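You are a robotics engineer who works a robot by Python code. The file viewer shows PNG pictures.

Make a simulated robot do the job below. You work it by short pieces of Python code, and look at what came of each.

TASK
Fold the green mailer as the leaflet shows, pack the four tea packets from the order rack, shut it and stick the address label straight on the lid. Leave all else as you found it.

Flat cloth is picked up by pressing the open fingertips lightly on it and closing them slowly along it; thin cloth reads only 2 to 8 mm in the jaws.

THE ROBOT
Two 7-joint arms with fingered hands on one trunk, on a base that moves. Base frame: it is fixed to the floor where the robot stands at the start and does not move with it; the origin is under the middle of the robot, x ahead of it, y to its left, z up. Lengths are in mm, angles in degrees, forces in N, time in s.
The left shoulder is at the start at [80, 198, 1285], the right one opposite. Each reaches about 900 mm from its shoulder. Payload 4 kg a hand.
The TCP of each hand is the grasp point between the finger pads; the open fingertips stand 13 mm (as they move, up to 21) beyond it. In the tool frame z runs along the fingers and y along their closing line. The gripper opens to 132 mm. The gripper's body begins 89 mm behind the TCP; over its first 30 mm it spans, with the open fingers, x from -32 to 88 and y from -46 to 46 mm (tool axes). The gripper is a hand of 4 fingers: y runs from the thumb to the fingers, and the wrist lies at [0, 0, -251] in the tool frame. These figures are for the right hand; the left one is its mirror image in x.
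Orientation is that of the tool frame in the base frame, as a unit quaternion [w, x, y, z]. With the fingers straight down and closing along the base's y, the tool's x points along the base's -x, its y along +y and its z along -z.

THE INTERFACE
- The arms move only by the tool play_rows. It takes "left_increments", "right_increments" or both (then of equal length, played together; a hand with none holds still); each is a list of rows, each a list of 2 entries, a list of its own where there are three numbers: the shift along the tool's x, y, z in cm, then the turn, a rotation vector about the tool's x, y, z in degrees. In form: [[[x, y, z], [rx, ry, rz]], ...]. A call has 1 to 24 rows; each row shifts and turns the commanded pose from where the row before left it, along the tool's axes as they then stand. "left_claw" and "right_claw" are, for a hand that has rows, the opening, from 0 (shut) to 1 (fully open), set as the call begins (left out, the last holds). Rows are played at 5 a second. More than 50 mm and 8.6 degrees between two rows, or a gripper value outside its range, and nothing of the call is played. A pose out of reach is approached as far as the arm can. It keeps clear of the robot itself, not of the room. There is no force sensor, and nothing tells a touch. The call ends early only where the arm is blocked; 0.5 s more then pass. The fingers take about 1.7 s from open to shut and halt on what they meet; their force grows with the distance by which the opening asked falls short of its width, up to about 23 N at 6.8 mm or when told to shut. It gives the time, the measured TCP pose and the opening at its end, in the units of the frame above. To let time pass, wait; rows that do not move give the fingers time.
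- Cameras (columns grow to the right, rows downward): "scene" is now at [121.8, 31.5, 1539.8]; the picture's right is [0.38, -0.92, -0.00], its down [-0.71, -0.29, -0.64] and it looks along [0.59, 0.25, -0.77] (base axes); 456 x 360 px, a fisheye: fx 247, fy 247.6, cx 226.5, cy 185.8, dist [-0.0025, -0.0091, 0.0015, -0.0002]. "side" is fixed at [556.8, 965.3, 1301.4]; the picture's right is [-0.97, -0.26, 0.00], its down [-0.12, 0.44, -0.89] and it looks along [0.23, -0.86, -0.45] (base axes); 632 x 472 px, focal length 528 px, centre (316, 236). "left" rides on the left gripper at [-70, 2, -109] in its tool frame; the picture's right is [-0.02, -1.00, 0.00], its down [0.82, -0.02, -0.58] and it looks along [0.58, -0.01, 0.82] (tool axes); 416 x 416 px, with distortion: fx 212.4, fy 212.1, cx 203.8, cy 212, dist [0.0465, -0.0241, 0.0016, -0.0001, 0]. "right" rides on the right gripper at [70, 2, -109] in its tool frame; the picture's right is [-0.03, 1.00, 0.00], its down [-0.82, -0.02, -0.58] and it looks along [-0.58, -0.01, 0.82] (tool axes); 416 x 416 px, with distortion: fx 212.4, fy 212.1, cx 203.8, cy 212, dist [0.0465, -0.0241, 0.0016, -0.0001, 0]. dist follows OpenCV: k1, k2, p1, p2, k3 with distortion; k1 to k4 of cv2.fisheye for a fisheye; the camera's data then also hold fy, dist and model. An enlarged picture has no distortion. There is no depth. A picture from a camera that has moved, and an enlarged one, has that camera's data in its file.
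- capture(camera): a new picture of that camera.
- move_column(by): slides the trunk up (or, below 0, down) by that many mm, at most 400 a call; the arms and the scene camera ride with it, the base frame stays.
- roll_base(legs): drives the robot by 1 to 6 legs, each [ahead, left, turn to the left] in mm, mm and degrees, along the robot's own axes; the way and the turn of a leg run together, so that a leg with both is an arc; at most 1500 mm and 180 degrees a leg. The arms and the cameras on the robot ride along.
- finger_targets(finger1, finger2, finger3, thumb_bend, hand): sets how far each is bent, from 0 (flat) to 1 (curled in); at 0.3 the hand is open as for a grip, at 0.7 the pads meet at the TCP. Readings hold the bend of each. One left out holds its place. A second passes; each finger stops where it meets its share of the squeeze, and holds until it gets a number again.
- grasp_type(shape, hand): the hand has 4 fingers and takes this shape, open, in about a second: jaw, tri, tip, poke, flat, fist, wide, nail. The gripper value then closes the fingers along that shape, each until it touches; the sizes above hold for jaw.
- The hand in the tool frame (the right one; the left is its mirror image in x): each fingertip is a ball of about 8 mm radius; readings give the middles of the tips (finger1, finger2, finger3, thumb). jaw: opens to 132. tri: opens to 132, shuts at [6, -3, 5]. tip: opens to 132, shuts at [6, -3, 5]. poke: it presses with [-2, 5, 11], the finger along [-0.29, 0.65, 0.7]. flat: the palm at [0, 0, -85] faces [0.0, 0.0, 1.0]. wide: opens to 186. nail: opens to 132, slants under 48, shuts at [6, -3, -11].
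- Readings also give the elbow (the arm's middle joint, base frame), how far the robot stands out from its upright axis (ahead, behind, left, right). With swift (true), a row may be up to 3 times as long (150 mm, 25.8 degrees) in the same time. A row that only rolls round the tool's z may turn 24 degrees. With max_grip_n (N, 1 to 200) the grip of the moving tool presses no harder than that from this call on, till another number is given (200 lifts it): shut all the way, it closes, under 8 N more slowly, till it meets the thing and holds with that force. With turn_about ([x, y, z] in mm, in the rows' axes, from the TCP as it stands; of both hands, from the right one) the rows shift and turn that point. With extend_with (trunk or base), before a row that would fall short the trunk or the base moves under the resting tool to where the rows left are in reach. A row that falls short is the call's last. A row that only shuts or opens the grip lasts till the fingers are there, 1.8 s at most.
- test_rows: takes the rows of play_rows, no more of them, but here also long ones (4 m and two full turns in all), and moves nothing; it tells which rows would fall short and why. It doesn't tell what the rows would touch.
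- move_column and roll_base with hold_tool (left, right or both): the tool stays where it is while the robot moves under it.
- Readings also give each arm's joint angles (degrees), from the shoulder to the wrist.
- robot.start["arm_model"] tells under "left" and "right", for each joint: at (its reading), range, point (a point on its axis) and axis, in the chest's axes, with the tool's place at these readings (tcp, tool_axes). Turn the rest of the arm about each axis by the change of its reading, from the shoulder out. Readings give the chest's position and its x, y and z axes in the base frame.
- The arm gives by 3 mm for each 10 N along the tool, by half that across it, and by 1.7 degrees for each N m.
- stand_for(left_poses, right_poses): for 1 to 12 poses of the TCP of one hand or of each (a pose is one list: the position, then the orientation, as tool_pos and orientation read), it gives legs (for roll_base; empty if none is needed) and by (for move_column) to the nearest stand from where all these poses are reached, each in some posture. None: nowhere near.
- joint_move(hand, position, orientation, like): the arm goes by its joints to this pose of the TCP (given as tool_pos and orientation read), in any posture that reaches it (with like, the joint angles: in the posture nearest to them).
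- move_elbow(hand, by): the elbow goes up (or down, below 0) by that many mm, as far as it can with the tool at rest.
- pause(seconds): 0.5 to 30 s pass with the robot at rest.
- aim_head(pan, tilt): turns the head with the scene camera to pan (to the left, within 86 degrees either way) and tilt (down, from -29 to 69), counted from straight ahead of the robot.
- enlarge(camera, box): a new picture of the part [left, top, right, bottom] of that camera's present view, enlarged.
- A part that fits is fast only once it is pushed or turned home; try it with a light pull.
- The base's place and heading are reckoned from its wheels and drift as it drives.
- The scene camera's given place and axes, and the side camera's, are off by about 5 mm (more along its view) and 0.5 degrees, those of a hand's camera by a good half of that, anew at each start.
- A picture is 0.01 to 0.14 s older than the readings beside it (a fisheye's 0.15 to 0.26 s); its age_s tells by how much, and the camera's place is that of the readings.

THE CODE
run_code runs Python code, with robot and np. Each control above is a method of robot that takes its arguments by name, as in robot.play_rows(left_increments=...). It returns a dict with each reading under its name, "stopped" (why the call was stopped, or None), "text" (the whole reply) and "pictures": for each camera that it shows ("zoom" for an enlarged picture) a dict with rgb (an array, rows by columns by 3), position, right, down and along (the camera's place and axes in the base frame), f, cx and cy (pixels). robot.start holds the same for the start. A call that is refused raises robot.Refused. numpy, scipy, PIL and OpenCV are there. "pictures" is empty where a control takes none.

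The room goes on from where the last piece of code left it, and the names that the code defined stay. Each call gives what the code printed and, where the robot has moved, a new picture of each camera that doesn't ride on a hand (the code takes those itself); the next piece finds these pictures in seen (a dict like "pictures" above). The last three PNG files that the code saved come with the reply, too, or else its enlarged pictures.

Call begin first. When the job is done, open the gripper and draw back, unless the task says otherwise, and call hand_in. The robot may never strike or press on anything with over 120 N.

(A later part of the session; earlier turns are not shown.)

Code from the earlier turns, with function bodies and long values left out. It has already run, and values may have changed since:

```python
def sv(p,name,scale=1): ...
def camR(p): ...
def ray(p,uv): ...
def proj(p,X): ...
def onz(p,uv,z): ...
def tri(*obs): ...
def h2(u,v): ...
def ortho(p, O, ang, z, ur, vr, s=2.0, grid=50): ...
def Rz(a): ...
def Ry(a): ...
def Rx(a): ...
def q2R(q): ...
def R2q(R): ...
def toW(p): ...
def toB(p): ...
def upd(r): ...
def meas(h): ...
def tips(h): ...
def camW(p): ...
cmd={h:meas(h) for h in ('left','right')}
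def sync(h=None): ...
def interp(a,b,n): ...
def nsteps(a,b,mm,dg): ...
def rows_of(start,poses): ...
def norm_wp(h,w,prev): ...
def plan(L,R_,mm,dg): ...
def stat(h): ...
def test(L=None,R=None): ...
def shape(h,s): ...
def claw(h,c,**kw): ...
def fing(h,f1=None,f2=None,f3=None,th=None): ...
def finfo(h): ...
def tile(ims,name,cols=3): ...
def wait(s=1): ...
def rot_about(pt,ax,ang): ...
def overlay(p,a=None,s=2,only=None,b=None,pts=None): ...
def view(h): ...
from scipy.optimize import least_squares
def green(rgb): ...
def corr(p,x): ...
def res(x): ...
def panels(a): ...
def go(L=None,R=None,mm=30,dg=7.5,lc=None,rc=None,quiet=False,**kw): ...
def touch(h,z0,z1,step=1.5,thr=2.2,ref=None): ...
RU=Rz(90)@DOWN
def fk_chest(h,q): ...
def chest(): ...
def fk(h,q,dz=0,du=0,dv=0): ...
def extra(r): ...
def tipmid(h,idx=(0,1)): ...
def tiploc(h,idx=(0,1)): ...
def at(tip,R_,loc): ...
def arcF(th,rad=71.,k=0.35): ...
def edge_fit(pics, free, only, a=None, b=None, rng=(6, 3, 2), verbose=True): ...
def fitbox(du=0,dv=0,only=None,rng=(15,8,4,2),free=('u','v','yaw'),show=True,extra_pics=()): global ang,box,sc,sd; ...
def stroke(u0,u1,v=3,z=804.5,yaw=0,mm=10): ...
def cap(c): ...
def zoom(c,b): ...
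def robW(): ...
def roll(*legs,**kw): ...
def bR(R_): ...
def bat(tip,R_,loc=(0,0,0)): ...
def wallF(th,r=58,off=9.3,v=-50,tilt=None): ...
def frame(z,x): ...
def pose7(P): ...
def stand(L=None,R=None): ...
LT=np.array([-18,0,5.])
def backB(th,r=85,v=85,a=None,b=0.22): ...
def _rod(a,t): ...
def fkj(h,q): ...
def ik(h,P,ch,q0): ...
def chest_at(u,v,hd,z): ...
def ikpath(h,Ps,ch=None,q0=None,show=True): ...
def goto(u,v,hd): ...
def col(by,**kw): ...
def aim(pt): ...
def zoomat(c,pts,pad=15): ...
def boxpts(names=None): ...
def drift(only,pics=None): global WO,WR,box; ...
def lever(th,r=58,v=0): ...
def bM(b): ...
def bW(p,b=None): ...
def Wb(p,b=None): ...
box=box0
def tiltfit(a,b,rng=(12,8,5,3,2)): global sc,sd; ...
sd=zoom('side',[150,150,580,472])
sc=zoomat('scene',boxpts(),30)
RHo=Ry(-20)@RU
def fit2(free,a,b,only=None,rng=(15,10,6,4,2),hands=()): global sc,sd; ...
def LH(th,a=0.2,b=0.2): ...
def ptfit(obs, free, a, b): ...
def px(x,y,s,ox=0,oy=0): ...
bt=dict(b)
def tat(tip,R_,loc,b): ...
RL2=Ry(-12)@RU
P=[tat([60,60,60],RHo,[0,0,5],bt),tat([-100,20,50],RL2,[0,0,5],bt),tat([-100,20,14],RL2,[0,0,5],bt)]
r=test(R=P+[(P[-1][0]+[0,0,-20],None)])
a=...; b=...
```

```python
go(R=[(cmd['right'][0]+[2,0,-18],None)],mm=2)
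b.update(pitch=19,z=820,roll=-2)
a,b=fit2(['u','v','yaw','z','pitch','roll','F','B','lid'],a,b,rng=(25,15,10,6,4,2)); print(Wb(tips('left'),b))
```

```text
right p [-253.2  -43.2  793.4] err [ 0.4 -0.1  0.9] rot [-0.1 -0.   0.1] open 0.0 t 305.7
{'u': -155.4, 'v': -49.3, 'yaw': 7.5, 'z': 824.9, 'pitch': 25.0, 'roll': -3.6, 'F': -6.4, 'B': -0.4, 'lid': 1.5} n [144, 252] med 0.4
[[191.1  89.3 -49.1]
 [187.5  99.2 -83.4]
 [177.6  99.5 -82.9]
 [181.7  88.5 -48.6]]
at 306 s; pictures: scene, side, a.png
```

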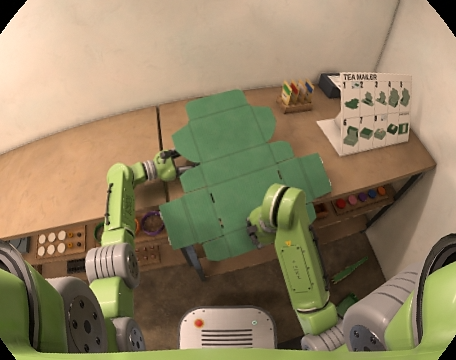

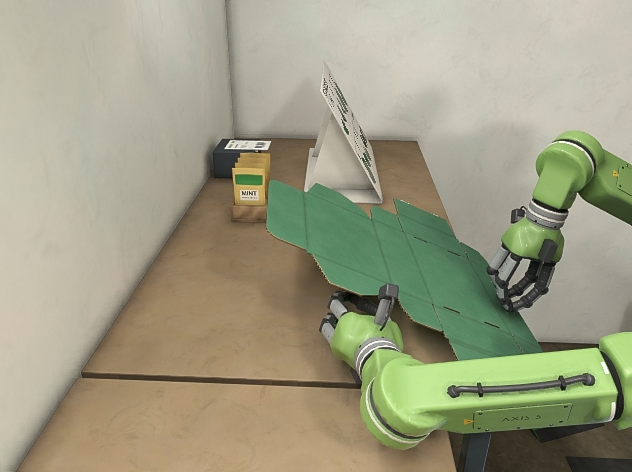

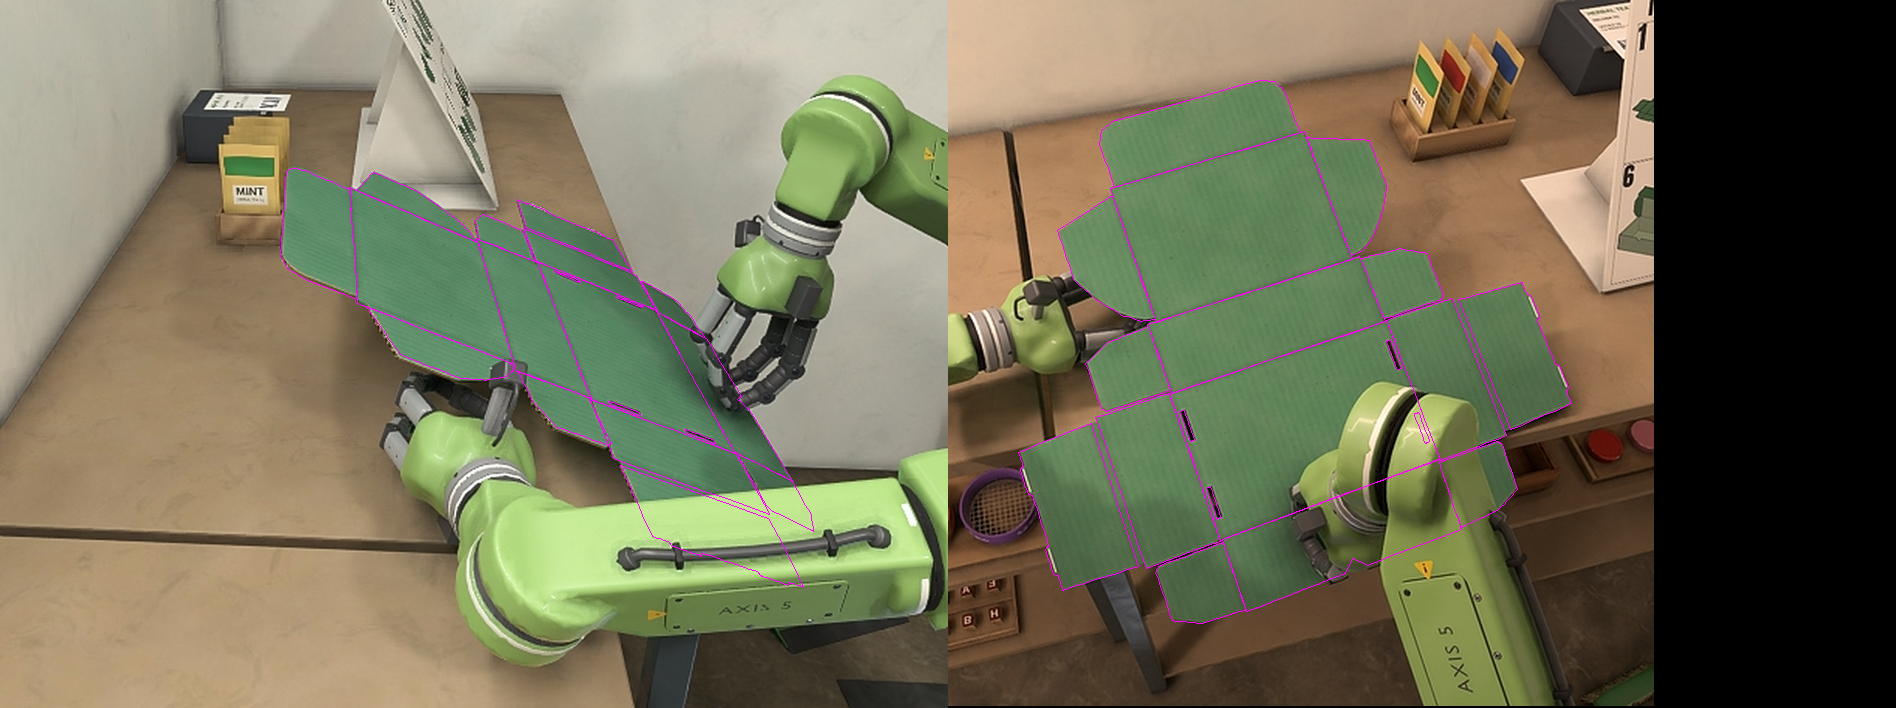

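```python
box.update(u=-152.5,v=-49.4,yaw=7.5)
tgt=bat([140,72,51],LH(25),LT); r=test(L=[tgt])
go(L=[tgt],mm=8); print(Wb(tips('left'),b))
i1=zoom('side',[250,150,590,472])
go(R=[(cmd['right'][0]+[-2,0,20],None)],mm=2); go(R=[(cmd['right'][0]+[0,0,50],None)],mm=15)
b.update(pitch=15,z=823,roll=1)
a,b=fit2(['u','v','yaw','z','pitch','roll','F','B','lid','eBL','dL'],a,b,rng=(25,15,10,6,4,2)); print(Wb(tips('left'),b))
```

```text
every row is in reach
left fingertips at the last pose, as now bent (base frame): [[644.0, 270.0, 856.0], [654.0, 283.0, 824.0], [646.0, 280.0, 820.0], [637.0, 266.0, 853.0]]
left p [-17.1  50.2 839.3] err [ 1.3 -0.2  0.8] rot [ 0.1 -0.3 -0.1] open 0.0 t 307.6
[[149.   73.8 -29.2]
 [148.3  85.  -63.3]
 [138.3  84.8 -63.7]
 [139.7  72.5 -29.7]]
right p [-252.7  -44.1  813.7] err [ 2.9 -1.1  1.2] rot [-0.  -0.1  0.1] open 0.0 t 310.9
right p [-253.6  -42.6  863. ] err [2.  0.5 0.5] rot [-0.  -0.1  0.1] open 0.0 t 312.1
{'u': -177.6, 'v': -57.6, 'yaw': 8.5, 'z': 835.4, 'pitch': 16.4, 'roll': 3.2, 'F': -4.8, 'B': -3.5, 'lid': 5.5, 'eBL': -0.6, 'dL': 1.7} n [146, 246] med 0.26
[[171.8  73.  -31.3]
 [176.3  79.9 -66.3]
 [166.6  79.7 -68.1]
 [162.6  71.7 -33. ]]
at 312 s; pictures: scene, side, a.png
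```

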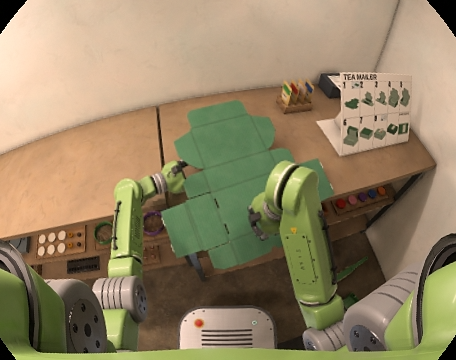

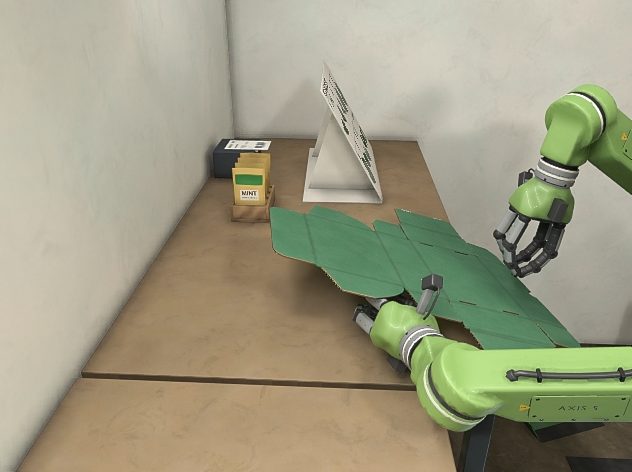

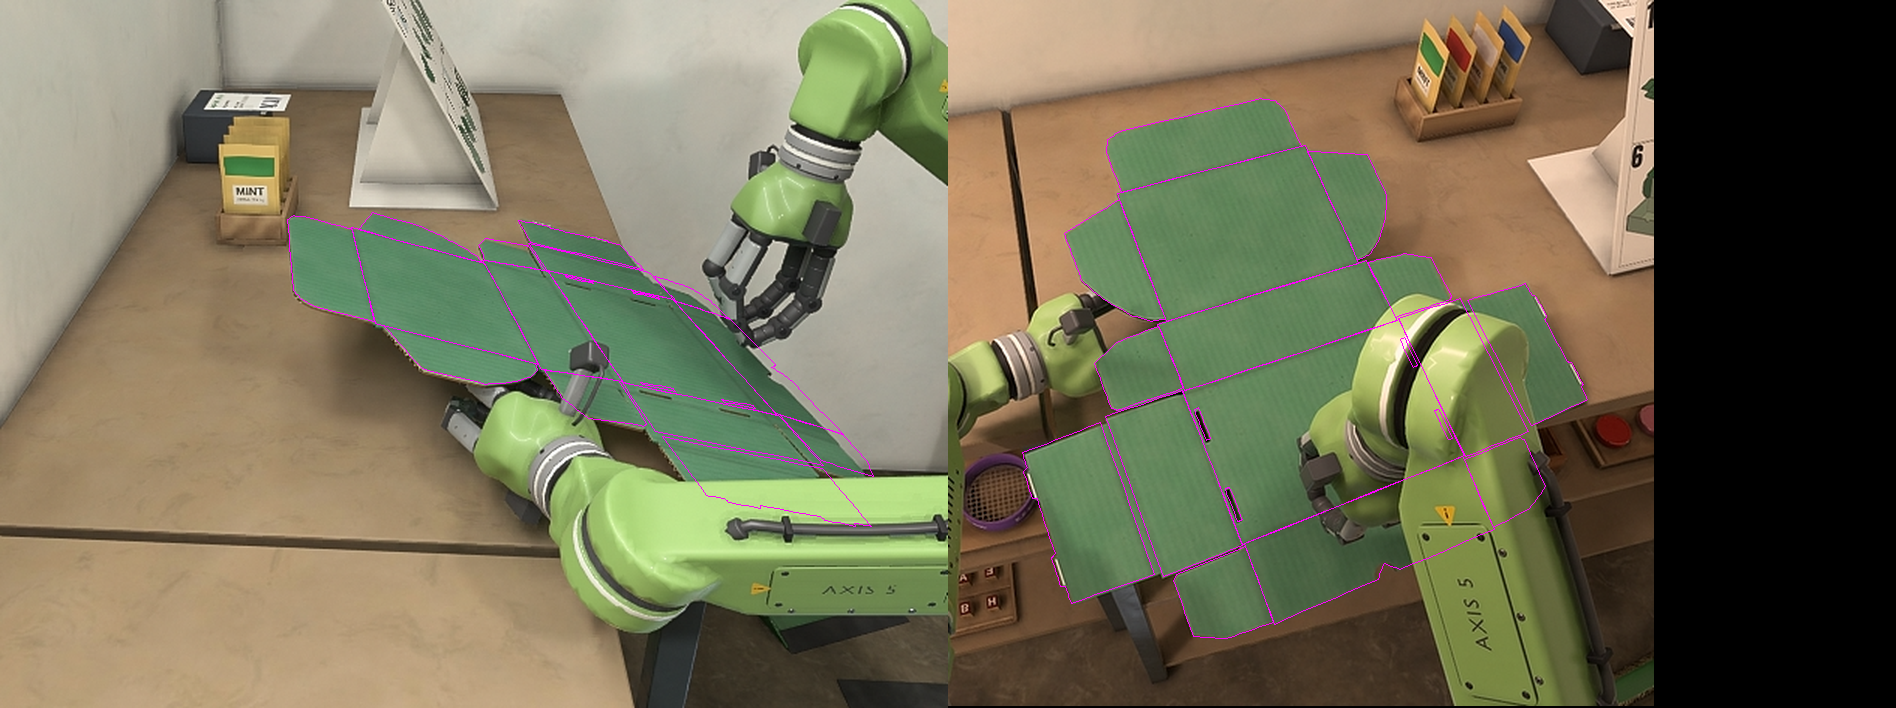

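```python
bt=dict(b)
go(R=[tat([-20,20,75],RHo,[0,0,5],bt),tat([45,35,45],RHo,[0,0,5],bt),tat([45,35,16],RHo,[0,0,5],bt)])
p=cmd['right'][0].copy(); print(p)
go(R=[([p[0]+10,p[1]+2,833],None)],mm=5); finfo('left')
b.update(pitch=6,z=815,roll=3,u=b['u']+6); a.update(B=15,lid=10,eBL=10)
a,b=fit2(['u','v','yaw','z','pitch','roll','F','B','lid','eBL','dL'],a,b,rng=(25,15,10,6,4,2)); print(Wb(tips('left'),b)); print(Wb(tips('right'),b))
```

```text
right p [-144.1  -18.4  870.7] err [2.5 0.2 0.7] rot [ 0.2 -0.  -0.1] open 0.0 t 313.7
[-146.6  -18.6  870. ]
right p [-134.4  -16.5  835.3] err [2.2 0.  2.3] rot [-0.1 -0.3 -0.4] open 0.0 t 315.5
left jaw 0.0 [0.71, 0.71, 0.72, 0.7] [[-18.4, 6.1, 4.9], [17.5, 6.0, 4.9], [18.0, -3.9, 4.3], [-18.2, -3.3, 5.4]]
{'u': -173.2, 'v': -56.0, 'yaw': 8.1, 'z': 818.3, 'pitch': 12.1, 'roll': 0.3, 'F': -11.3, 'B': 12.3, 'lid': 6.7, 'eBL': 17.8, 'dL': 7.1} n [123, 244] med 0.39
[[171.8  73.7   0.7]
 [178.9  82.2 -33.4]
 [169.3  82.1 -36. ]
 [162.8  72.4  -1.8]]
[[43.4 15.5  2.2]
 [43.4 51.9  2.1]
 [52.9 51.2  3.4]
 [52.  15.6  4.1]]
at 316 s; pictures: scene, side, a.png
```

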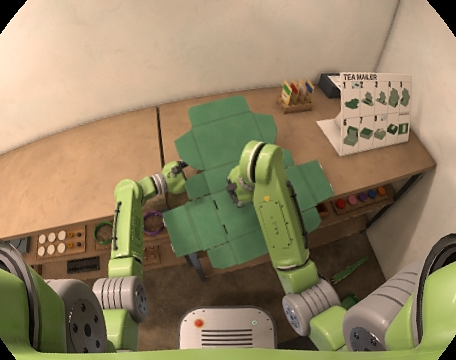

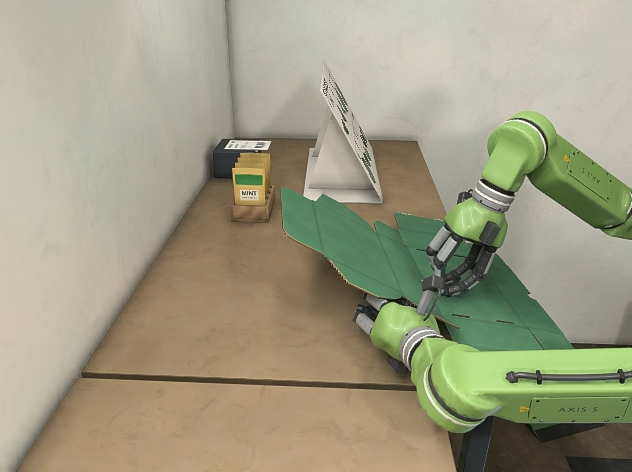

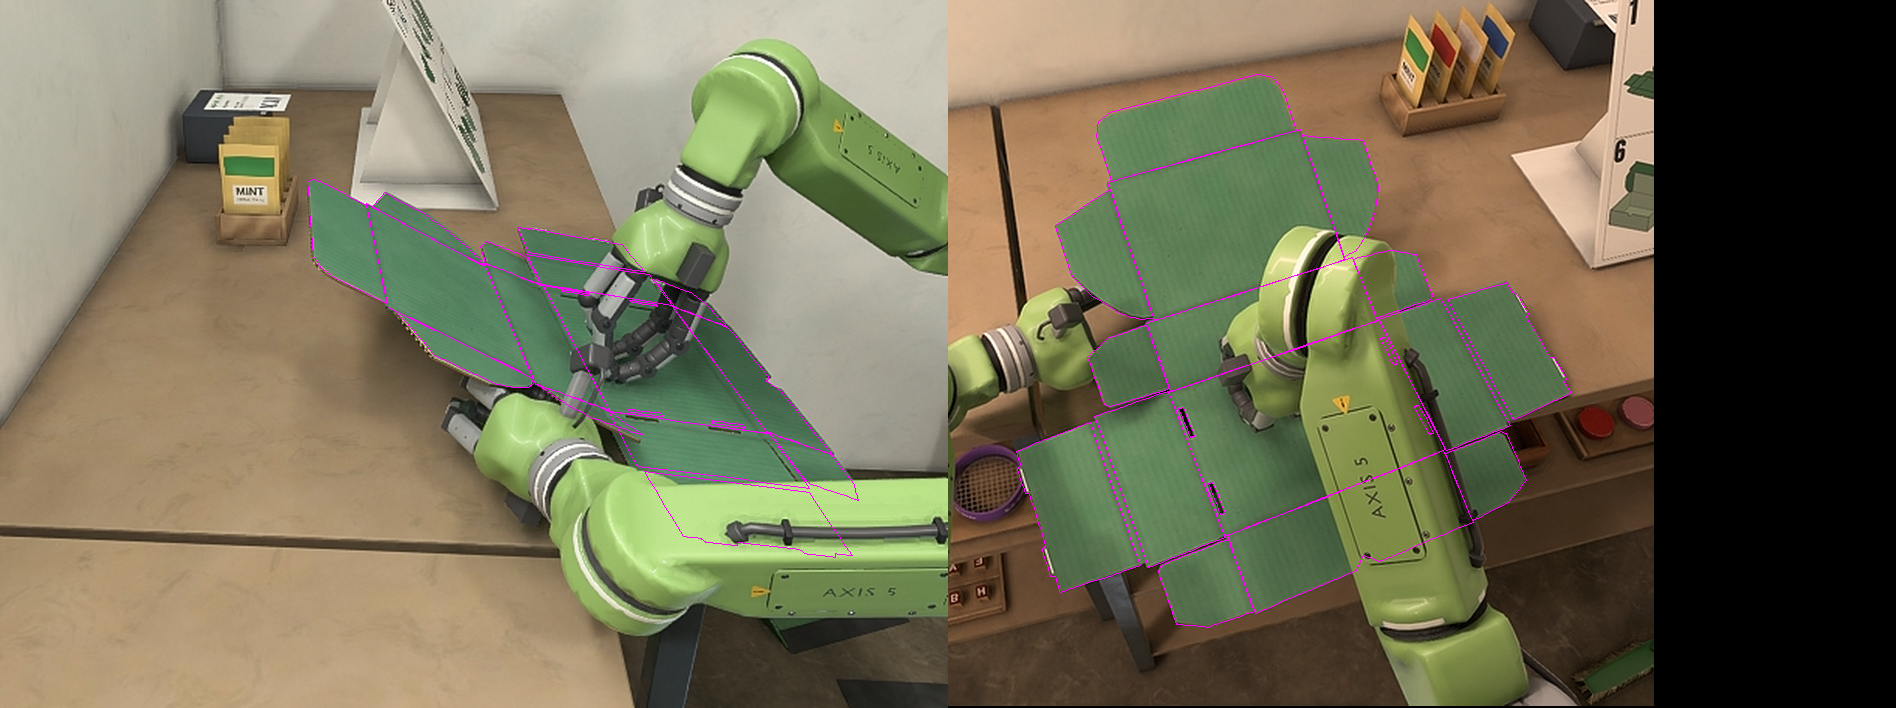

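```python
p=cmd['right'][0].copy()
go(R=[([p[0]+4,p[1],811],None)],mm=3); finfo('left'); stat('left')
b.update(pitch=0,z=803,roll=0); a.update(B=35,lid=10,eBL=20,F=-3)
a,b=fit2(['u','v','yaw','z','pitch','roll','F','B','lid','eBL','dL'],a,b,rng=(25,15,10,6,4,2)); print(Wb(tips('left'),b)); print(Wb(tips('right'),b))
```

```text
right p [-131.4  -15.8  815.8] err [1.2 0.8 4.8] rot [-0.  -0.5 -0.3] open 0.0 t 317.4
left jaw 0.0 [0.71, 0.71, 0.72, 0.7] [[-18.4, 6.1, 4.9], [17.5, 6.0, 4.9], [18.0, -3.9, 4.3], [-18.2, -3.3, 5.4]]
left p [-17.7  50.6 841.9] err [0.7 0.3 3.4] rot [-0.2 -0.7 -0.4] open 0.0 t 317.4
{'u': -168.6, 'v': -55.7, 'yaw': 7.6, 'z': 803.6, 'pitch': 0.3, 'roll': -0.2, 'F': -4.5, 'B': 39.6, 'lid': 14.2, 'eBL': 14.6, 'dL': 11.7} n [46, 206] med 0.25
[[163.   76.5  55.7]
 [177.1  85.5  23.9]
 [168.3  85.3  19.3]
 [154.8  75.3  51.4]]
[[40.4 16.5  6.3]
 [40.3 52.6  7.5]
 [48.7 52.5  9.6]
 [48.4 16.6 10. ]]
at 318 s; pictures: scene, side, a.png
```

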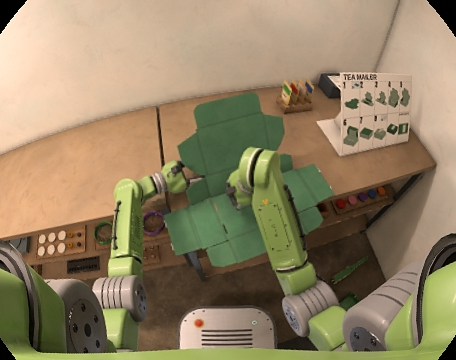

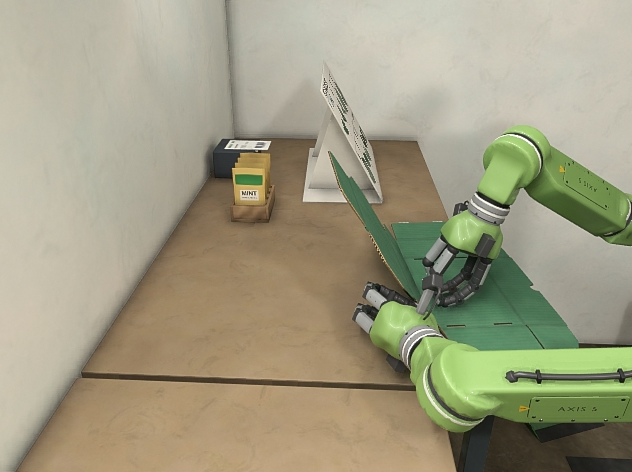

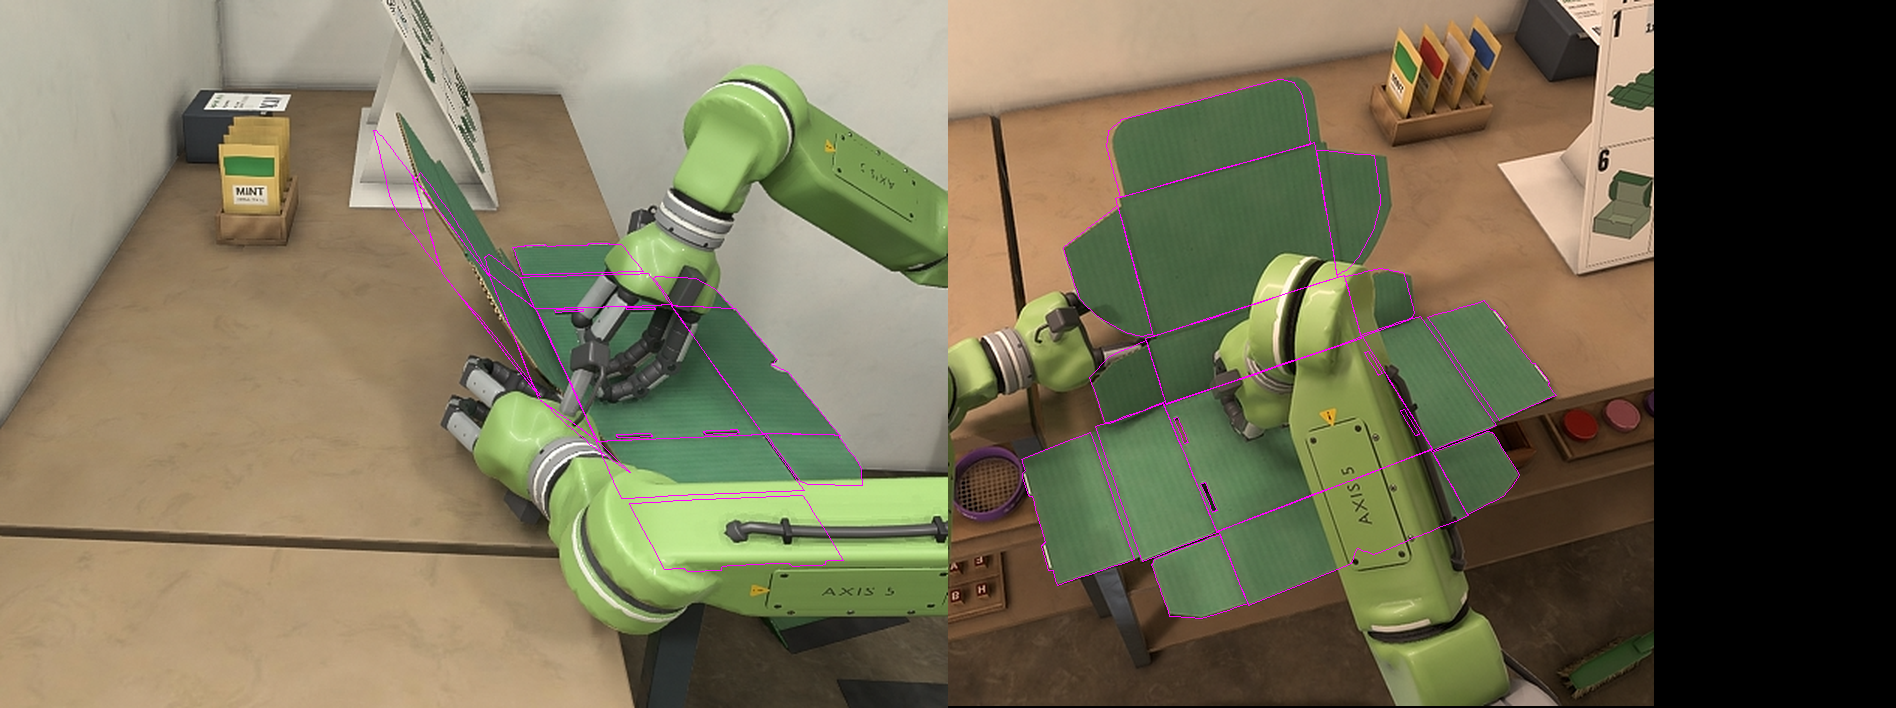

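```python
box.update(u=-168.6,v=-55.7,yaw=7.6)
P=[bat([140,72,56],LH(35,.15,.25),LT),bat([120,72,57],LH(50,.1,.3),LT),bat([105,72,57],LH(62,.08,.3),LT),bat([98,72,57],LH(70,.05,.3),LT)]
r=test(L=P)
if 'every row' in r['text']:
    go(R=[(cmd['right'][0]+[0,0,-2],None)])
    go(L=P[:2],mm=5,dg=3); i1=zoom('side',[250,100,590,472])
    go(L=P[2:],mm=4,dg=3); stat('right')
    a.update(B=72,lid=15,eBL=15)
    a,b=fit2(['u','v','yaw','B','lid','eBL','dL'],a,b,rng=(25,15,10,6,4,2)); print(Wb(tips('left'),b)); print(Wb(tips('right'),b)); sv(i1,'b.png')
```

```text
every row is in reach
left fingertips at the last pose, as now bent (base frame): [[588.0, 243.0, 865.0], [618.0, 259.0, 854.0], [613.0, 262.0, 845.0], [583.0, 244.0, 857.0]]
right p [-131.5  -15.7  815.6] err [1.1 0.8 6.6] rot [-0.  -0.5 -0.3] open 0.0 t 318.0
left p [-46.6  42.9 854.5] err [0.6 0.4 4.2] rot [-0.1 -0.2 -0.1] open 0.0 t 320.7
left p [-63.   37.7 859.1] err [ 2.4 -0.3  3.6] rot [-0.2 -0.3 -0.1] open 0.0 t 323.0
right p [-131.5  -15.7  815.6] err [1.1 0.8 6.6] rot [-0.  -0.5 -0.3] open 0.0 t 323.0
{'u': -168.0, 'v': -55.7, 'yaw': 7.6, 'B': 79.7, 'lid': 2.9, 'eBL': 17.3, 'dL': -138.6} n [69, 224] med 0.3
[[102.2  68.5  65. ]
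 [135.5  74.7  53.8]
 [132.7  77.9  44.9]
 [ 97.7  71.7  56.6]]
[[38.4 17.2  6.3]
 [39.6 52.7  7.3]
 [48.  52.6  9.4]
 [48.9 16.5  9.6]]
at 323 s; pictures: scene, side, a.png, b.png
```

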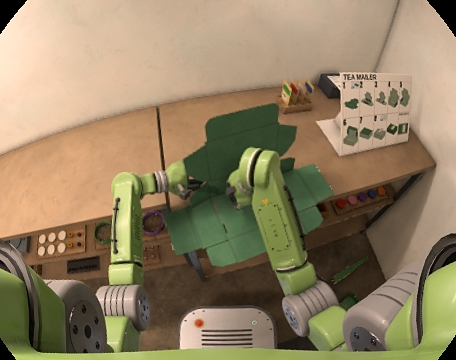

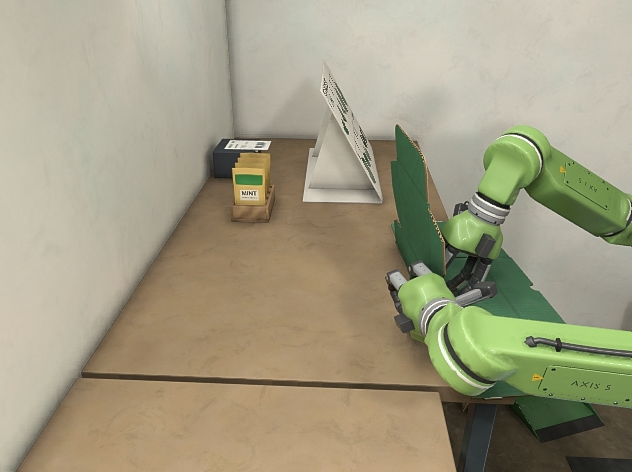

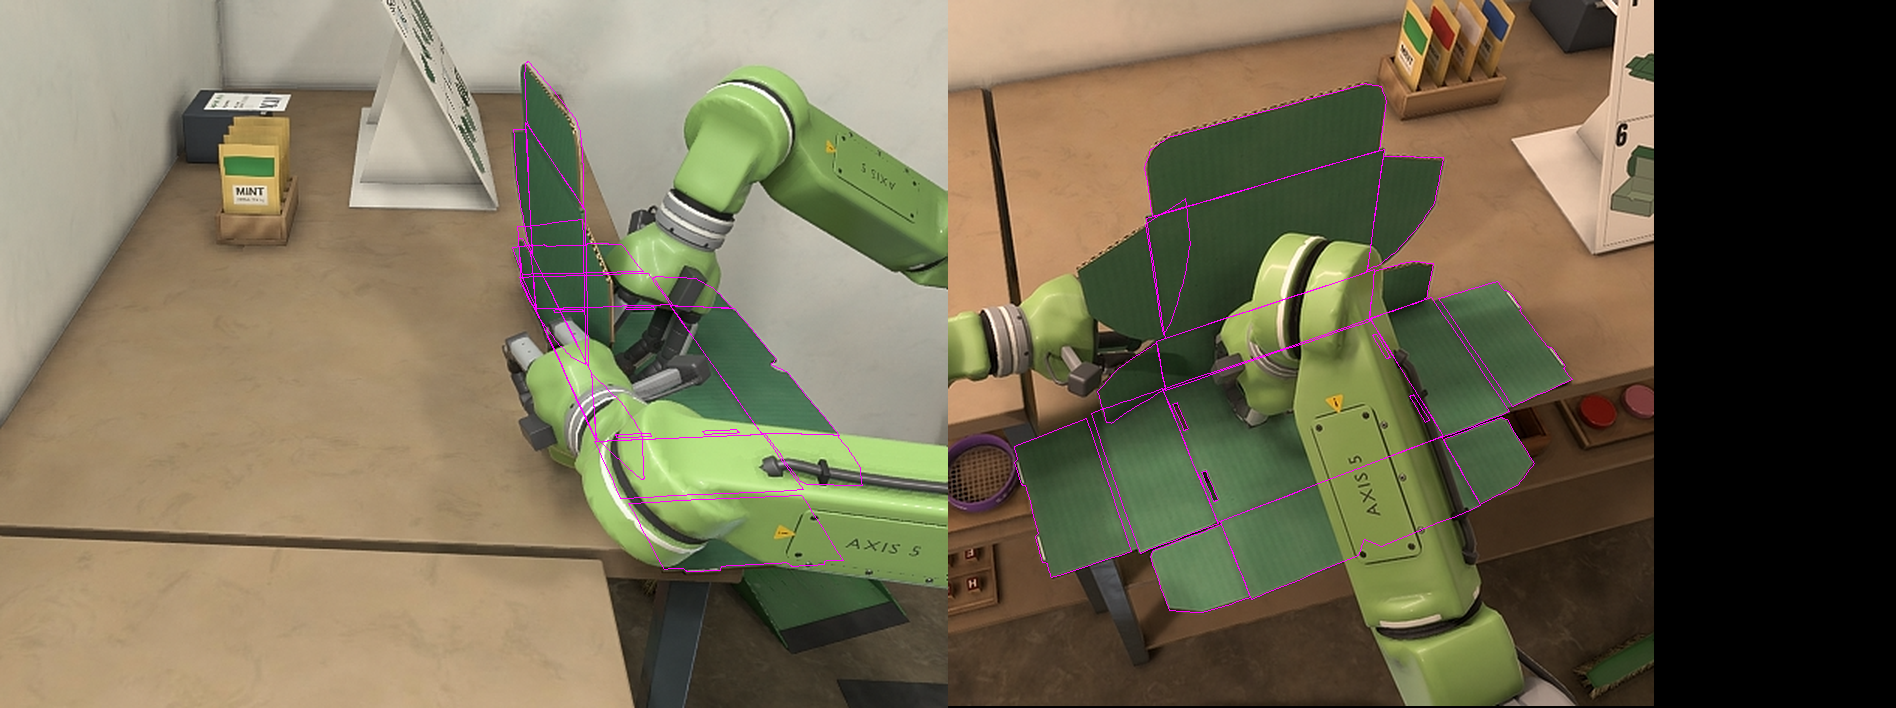

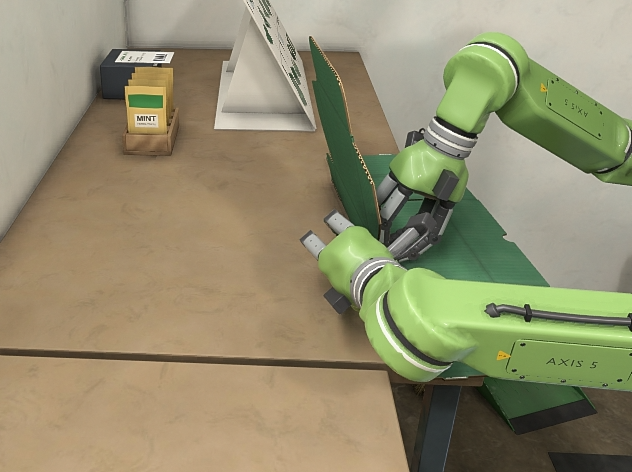

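```python
a['dL']=8
go(L=[bat([135,75,60],LH(55,.1,.3),LT),bat([150,110,62],LH(50,.1,.3),LT),bat([150,215,85],LH(50,.15,.3),LT)],mm=10); sync('left')
a.update(B=50,lid=3,eBL=5,dL=3)
a,b=fit2(['u','v','yaw','B','lid','eBL','dL','F'],a,b,rng=(30,20,15,10,6,4,2))
```

```text
left p [-35.  188.1 877.8] err [ 1.8 -0.7 -0.6] rot [ 0.  -0.3 -0.1] open 0.0 t 328.3
{'u': -168.3, 'v': -55.6, 'yaw': 7.6, 'B': 45.9, 'lid': 2.6, 'eBL': 7.2, 'dL': 2.8, 'F': -2.7} n [110, 267] med 0.25
at 328 s; pictures: scene, side, a.png
```

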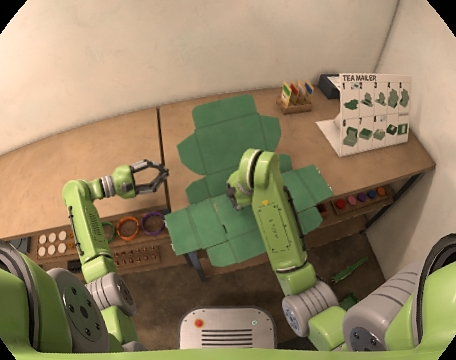

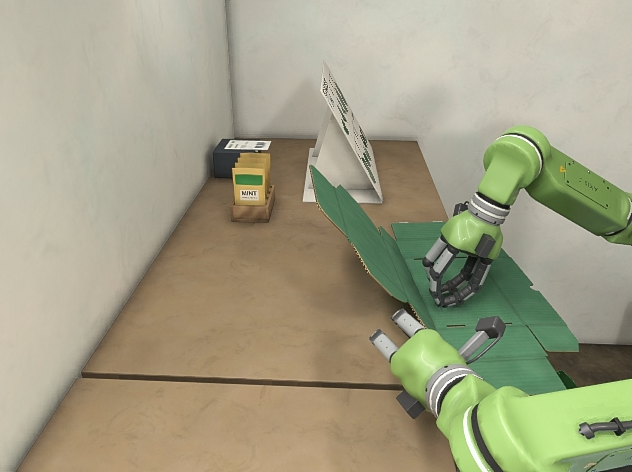

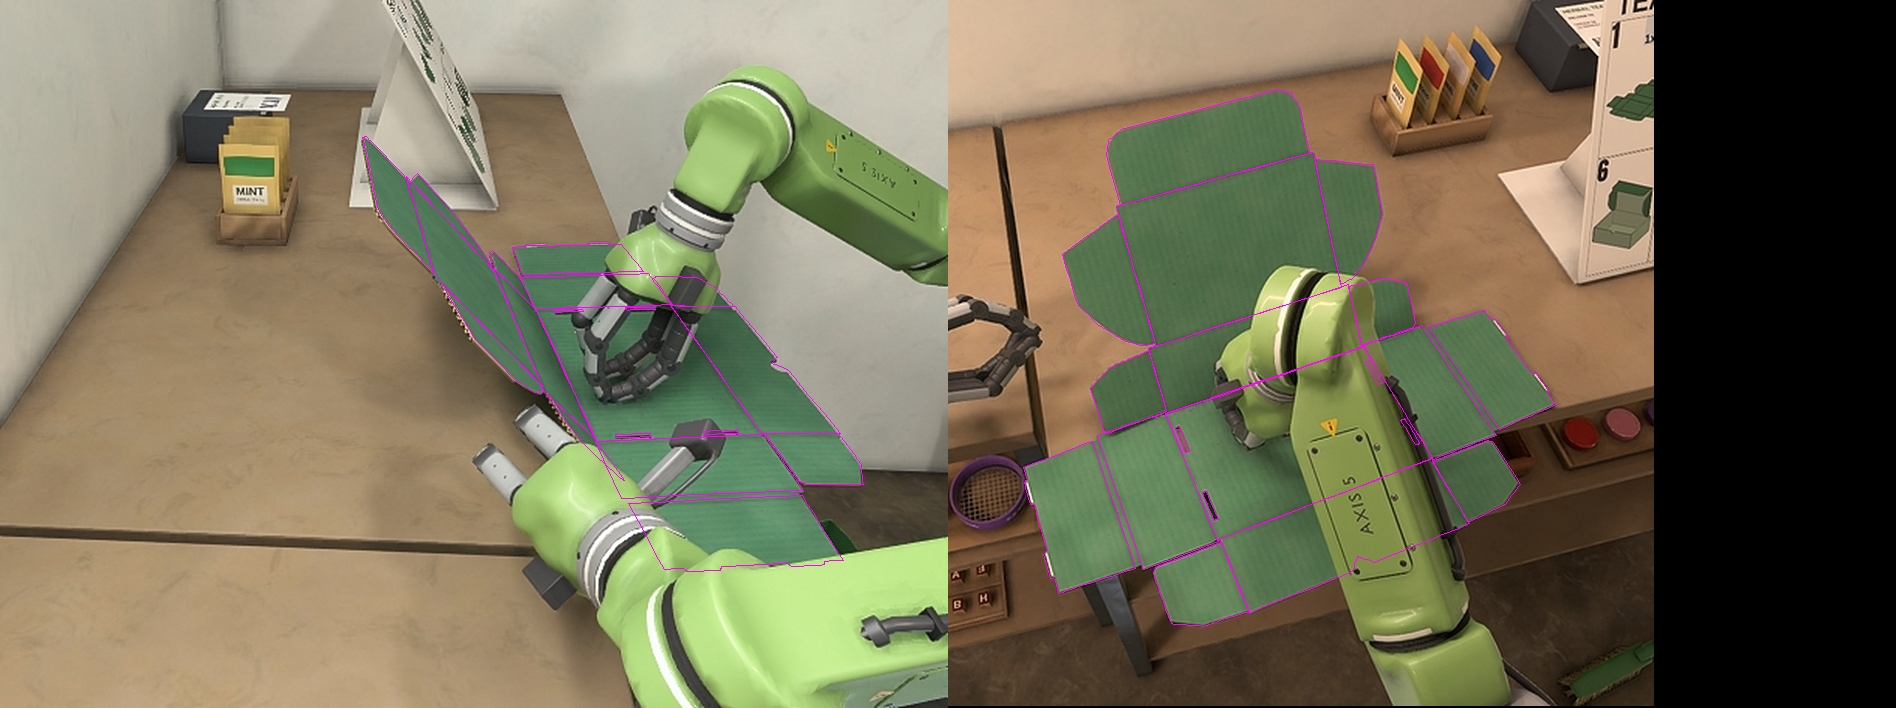

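```python
ang=dict(a); box.update(u=b['u'],v=b['v'],yaw=b['yaw'])
go(R=[(cmd['right'][0]+[0,0,12],None)],mm=4); sync('right'); print(Wb(tips('right')))
go(L=[(cmd['left'][0]+[0,70,30],None)])
go(R=[bat([58,25,12.5],RHo,[0,0,5])],mm=6)
p,R_=cmd['right']
go(R=[(p+[40,14,0],Rz(-4)@R_)],mm=4)
b=dict(box); b.update(u=box['u']+32,v=box['v']+10,yaw=5)
ang,box=fit2(['u','v','yaw','B'],ang,b,rng=(25,15,10,6,4,2)); print(Wb(tips('right')))
```

```text
right p [-131.4  -15.4  819.8] err [ 1.3  1.2 -1.2] rot [ 0.1  0.  -0.2] open 0.0 t 329.4
[[40.4 17.6 10.5]
 [39.9 53.  12.7]
 [48.  53.1 14.5]
 [48.3 16.9 15.9]]
left p [-36.3 258.8 908.7] err [-1.3  0.7  0.9] rot [0.1 0.2 0.2] open 0.0 t 331.2
right p [-114.3  -23.5  820. ] err [ 1.5 -0.1  0.3] rot [0.  0.2 0.2] open 0.0 t 332.2
right p [-75.2  -9.2 819.7] err [0.5 0.1 0. ] rot [-0.1  0.1  0.4] open 0.0 t 334.9
{'u': -140.5, 'v': -38.0, 'yaw': -1.8, 'B': 43.2} n [136, 275] med 0.39
[[64.4 13.3 10.4]
 [60.9 48.5 12.5]
 [68.9 49.3 14.4]
 [72.3 13.3 15.8]]
at 335 s; pictures: scene, side, a.png
```

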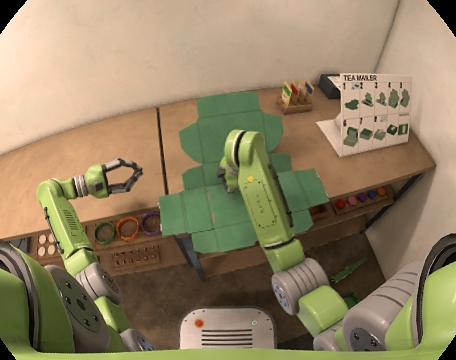

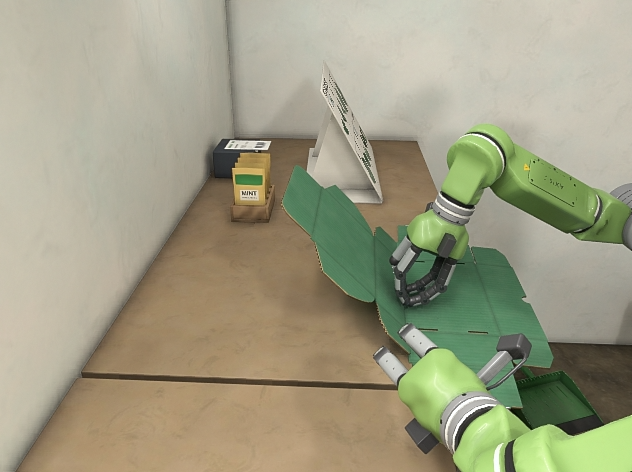

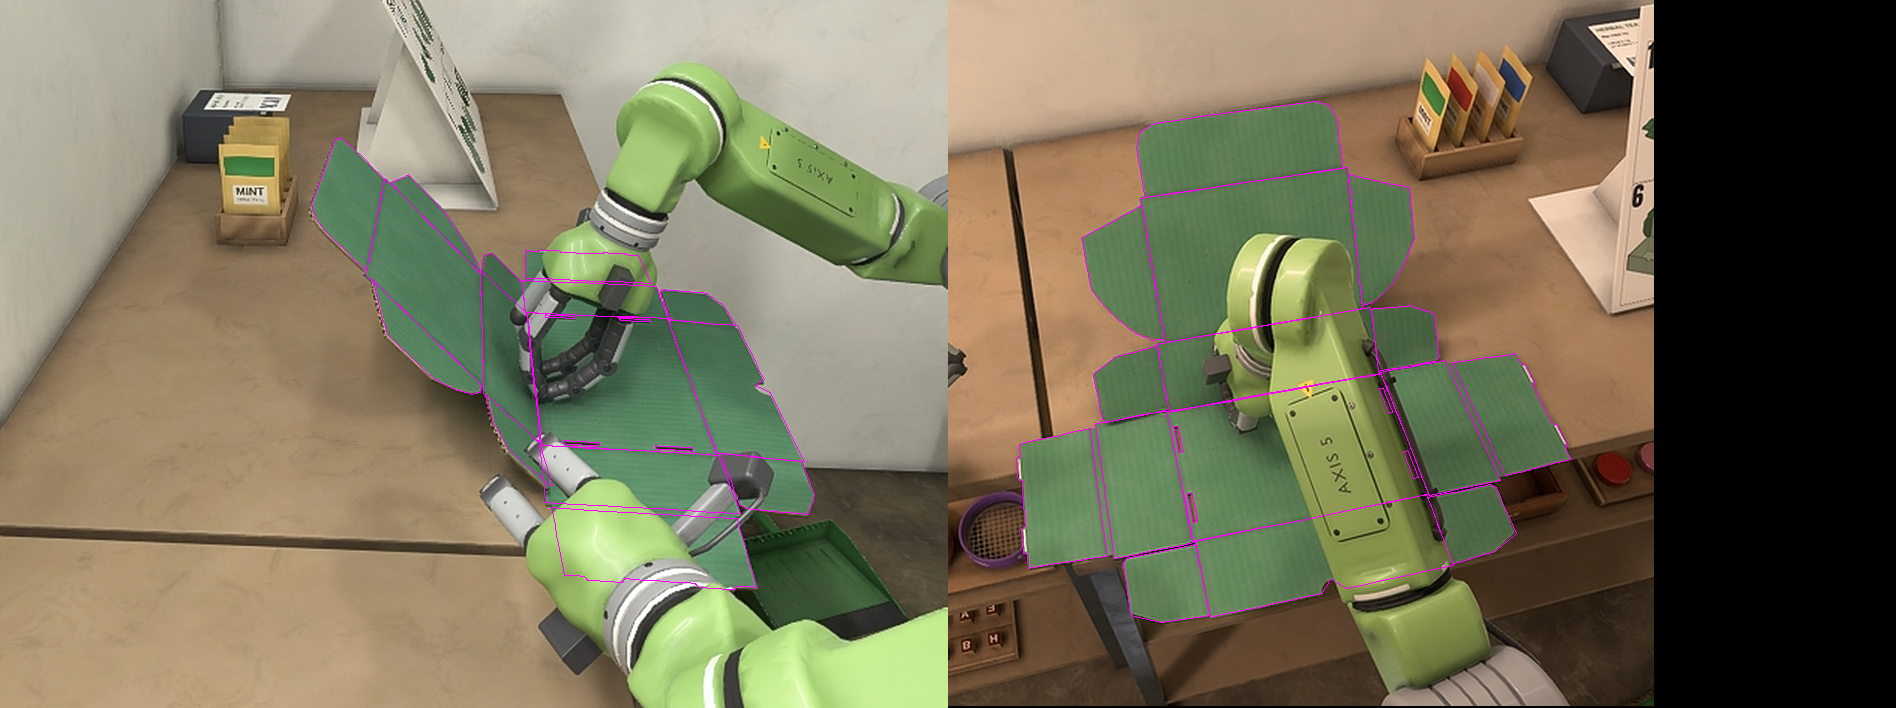

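```python
go(R=[bat([55,-5,13],RHo,[0,0,5])],mm=8)
p,R_=cmd['right']
go(R=[(p+[13,0,0],R_),(p+[38,8,0],R_)],mm=4)
b=dict(box); b.update(u=box['u']+25,v=box['v']+5)
go(R=[(cmd['right'][0]+[-25,0,25],None)])
ang,box=fit2(['u','v','yaw','B'],ang,b,rng=(25,15,10,6,4,2)); sync()
RH2=Ry(-42)@RU
def backB(th,r=57,v=72,a=0.05,b=0.3,roll=None):
    t=np.radians(th); n=np.array([-np.sin(t),0,np.cos(t)]); e=np.array([np.cos(t),0,np.sin(t)])
    tip=np.array([72.6,v,-1.3])+r*e-11*n
    return bat(tip,LH(th if roll is None else roll,a,b),LT)
test(R=[bat([0,30,50],RH2,[0,0,5]),bat([0,30,10],RH2,[0,0,5])])
test(L=[bat([150,200,70],LH(40,.2,.3),LT),bat([150,72,56],LH(35,.15,.25),LT),backB(70),backB(90),backB(115),backB(135)])
```

```text
right p [-85.8 -45.3 819.9] err [ 1.6 -0.7 -0.3] rot [-0.1 -0.   0.4] open 0.0 t 336.3
right p [-47.7 -36.5 820.7] err [1.7 0.2 0.5] rot [-0.1 -0.1  0.4] open 0.0 t 338.9
right p [-72.7 -38.4 847. ] err [ 1.7 -1.7  1.8] rot [-0.2 -0.2  0.5] open 0.0 t 339.9
{'u': -116.7, 'v': -36.3, 'yaw': 0.0, 'B': 41.7} n [147, 260] med 0.24
every row is in reach
right fingertips at the last pose, as now bent (base frame): [[556.0, 185.0, 809.0], [548.0, 220.0, 810.0], [555.0, 222.0, 815.0], [562.0, 186.0, 816.0]]
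every row is in reach
left fingertips at the last pose, as now bent (base frame): [[584.0, 249.0, 853.0], [611.0, 250.0, 877.0], [616.0, 254.0, 871.0], [588.0, 254.0, 847.0]]
at 340 s; pictures: scene, side, a.png
```

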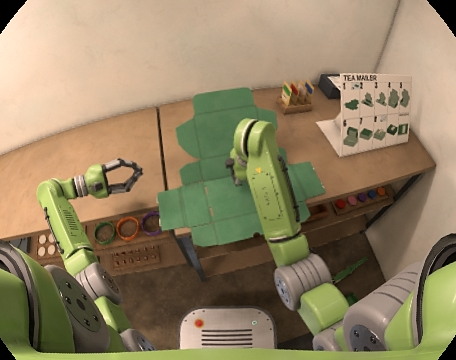

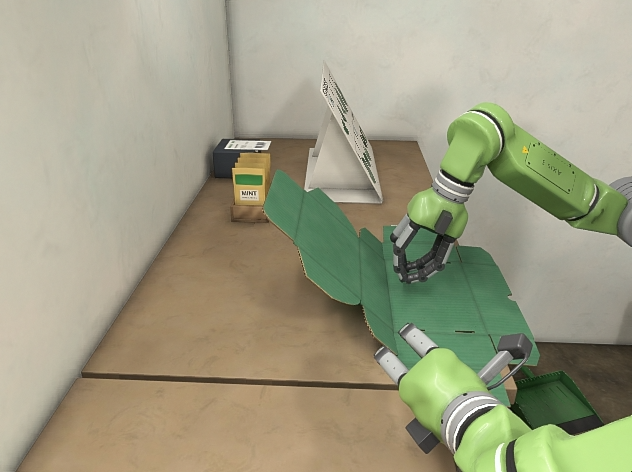

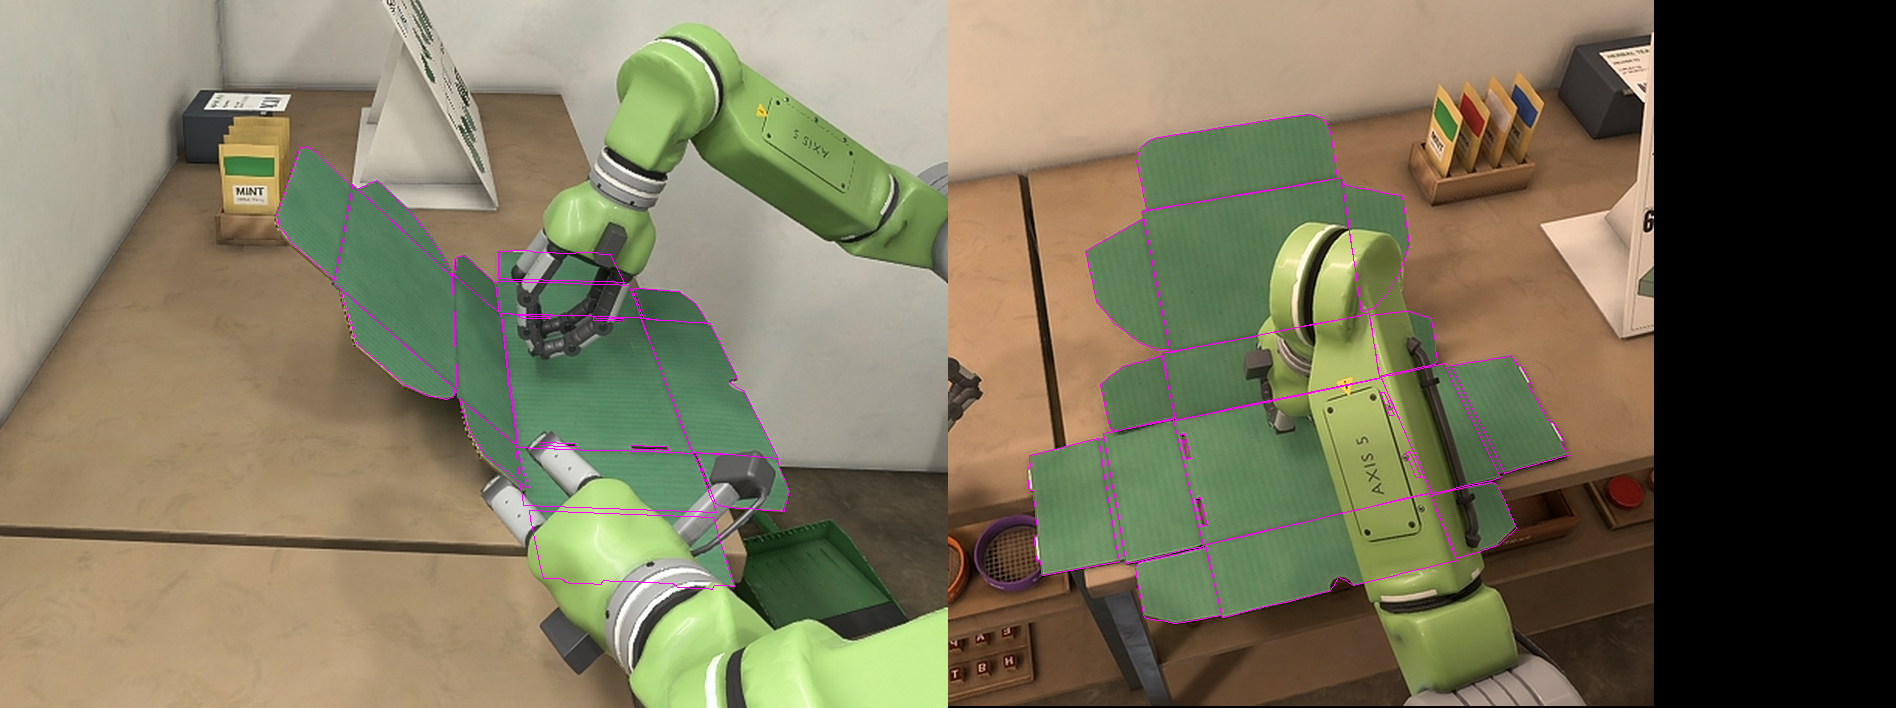

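```python
go(R=[bat([0,30,50],RH2,[0,0,5]),bat([0,30,22],RH2,[0,0,5])]); z=cmd['right'][0][2]; touch('right',z-2,z-22,step=2,thr=6.5); finfo('right')
go(L=[bat([160,200,70],LH(40,.2,.3),LT),bat([165,150,58],LH(35,.15,.25),LT),bat([165,72,56],LH(35,.15,.25),LT)],mm=20)
go(L=[bat([120,72,57],LH(50,.1,.3),LT),bat([100,72,57],LH(68,.05,.3),LT),backB(85),backB(95)],mm=5,dg=3); stat('right')
a=dict(ang); a.update(B=97)
a,b=fit2(['u','v','yaw','B'],a,box,rng=(25,15,10,6,4,2))
```

```text
right p [-120.    -5.4  827.7] err [ 0.   0.9 -0.5] rot [ 0.   0.3 -0.3] open 0.0 t 341.2
[(826.2, -0.6), (824.2, -0.2), (822.2, 0.2), (820.2, 0.1), (818.2, -0.7), (816.2, 1.2), (814.2, 3.0), (812.2, 4.8), (810.2, 6.8)]
right jaw 0.0 [0.72, 0.72, 0.71, 0.71] [[17.8, 3.3, 4.3], [-18.3, 2.5, 4.1], [-17.7, -6.1, 6.2], [19.1, -6.1, 5.1]]
left p [ 57.7  47.2 845.2] err [ 0.2  1.5 -0.4] rot [-0.1  0.   0.2] open 0.0 t 349.6
left p [-19.2  42.2 862.6] err [1.3 1.3 0.5] rot [-0.2  0.3  0.4] open 0.0 t 355.6
right p [-121.3   -3.7  817. ] err [-1.3  2.6  6.8] rot [ 0.1  0.3 -0.2] open 0.0 t 355.6
{'u': -116.0, 'v': -36.4, 'yaw': 0.1, 'B': 92.9} n [119, 252] med 0.45
at 356 s; pictures: scene, side, a.png
```

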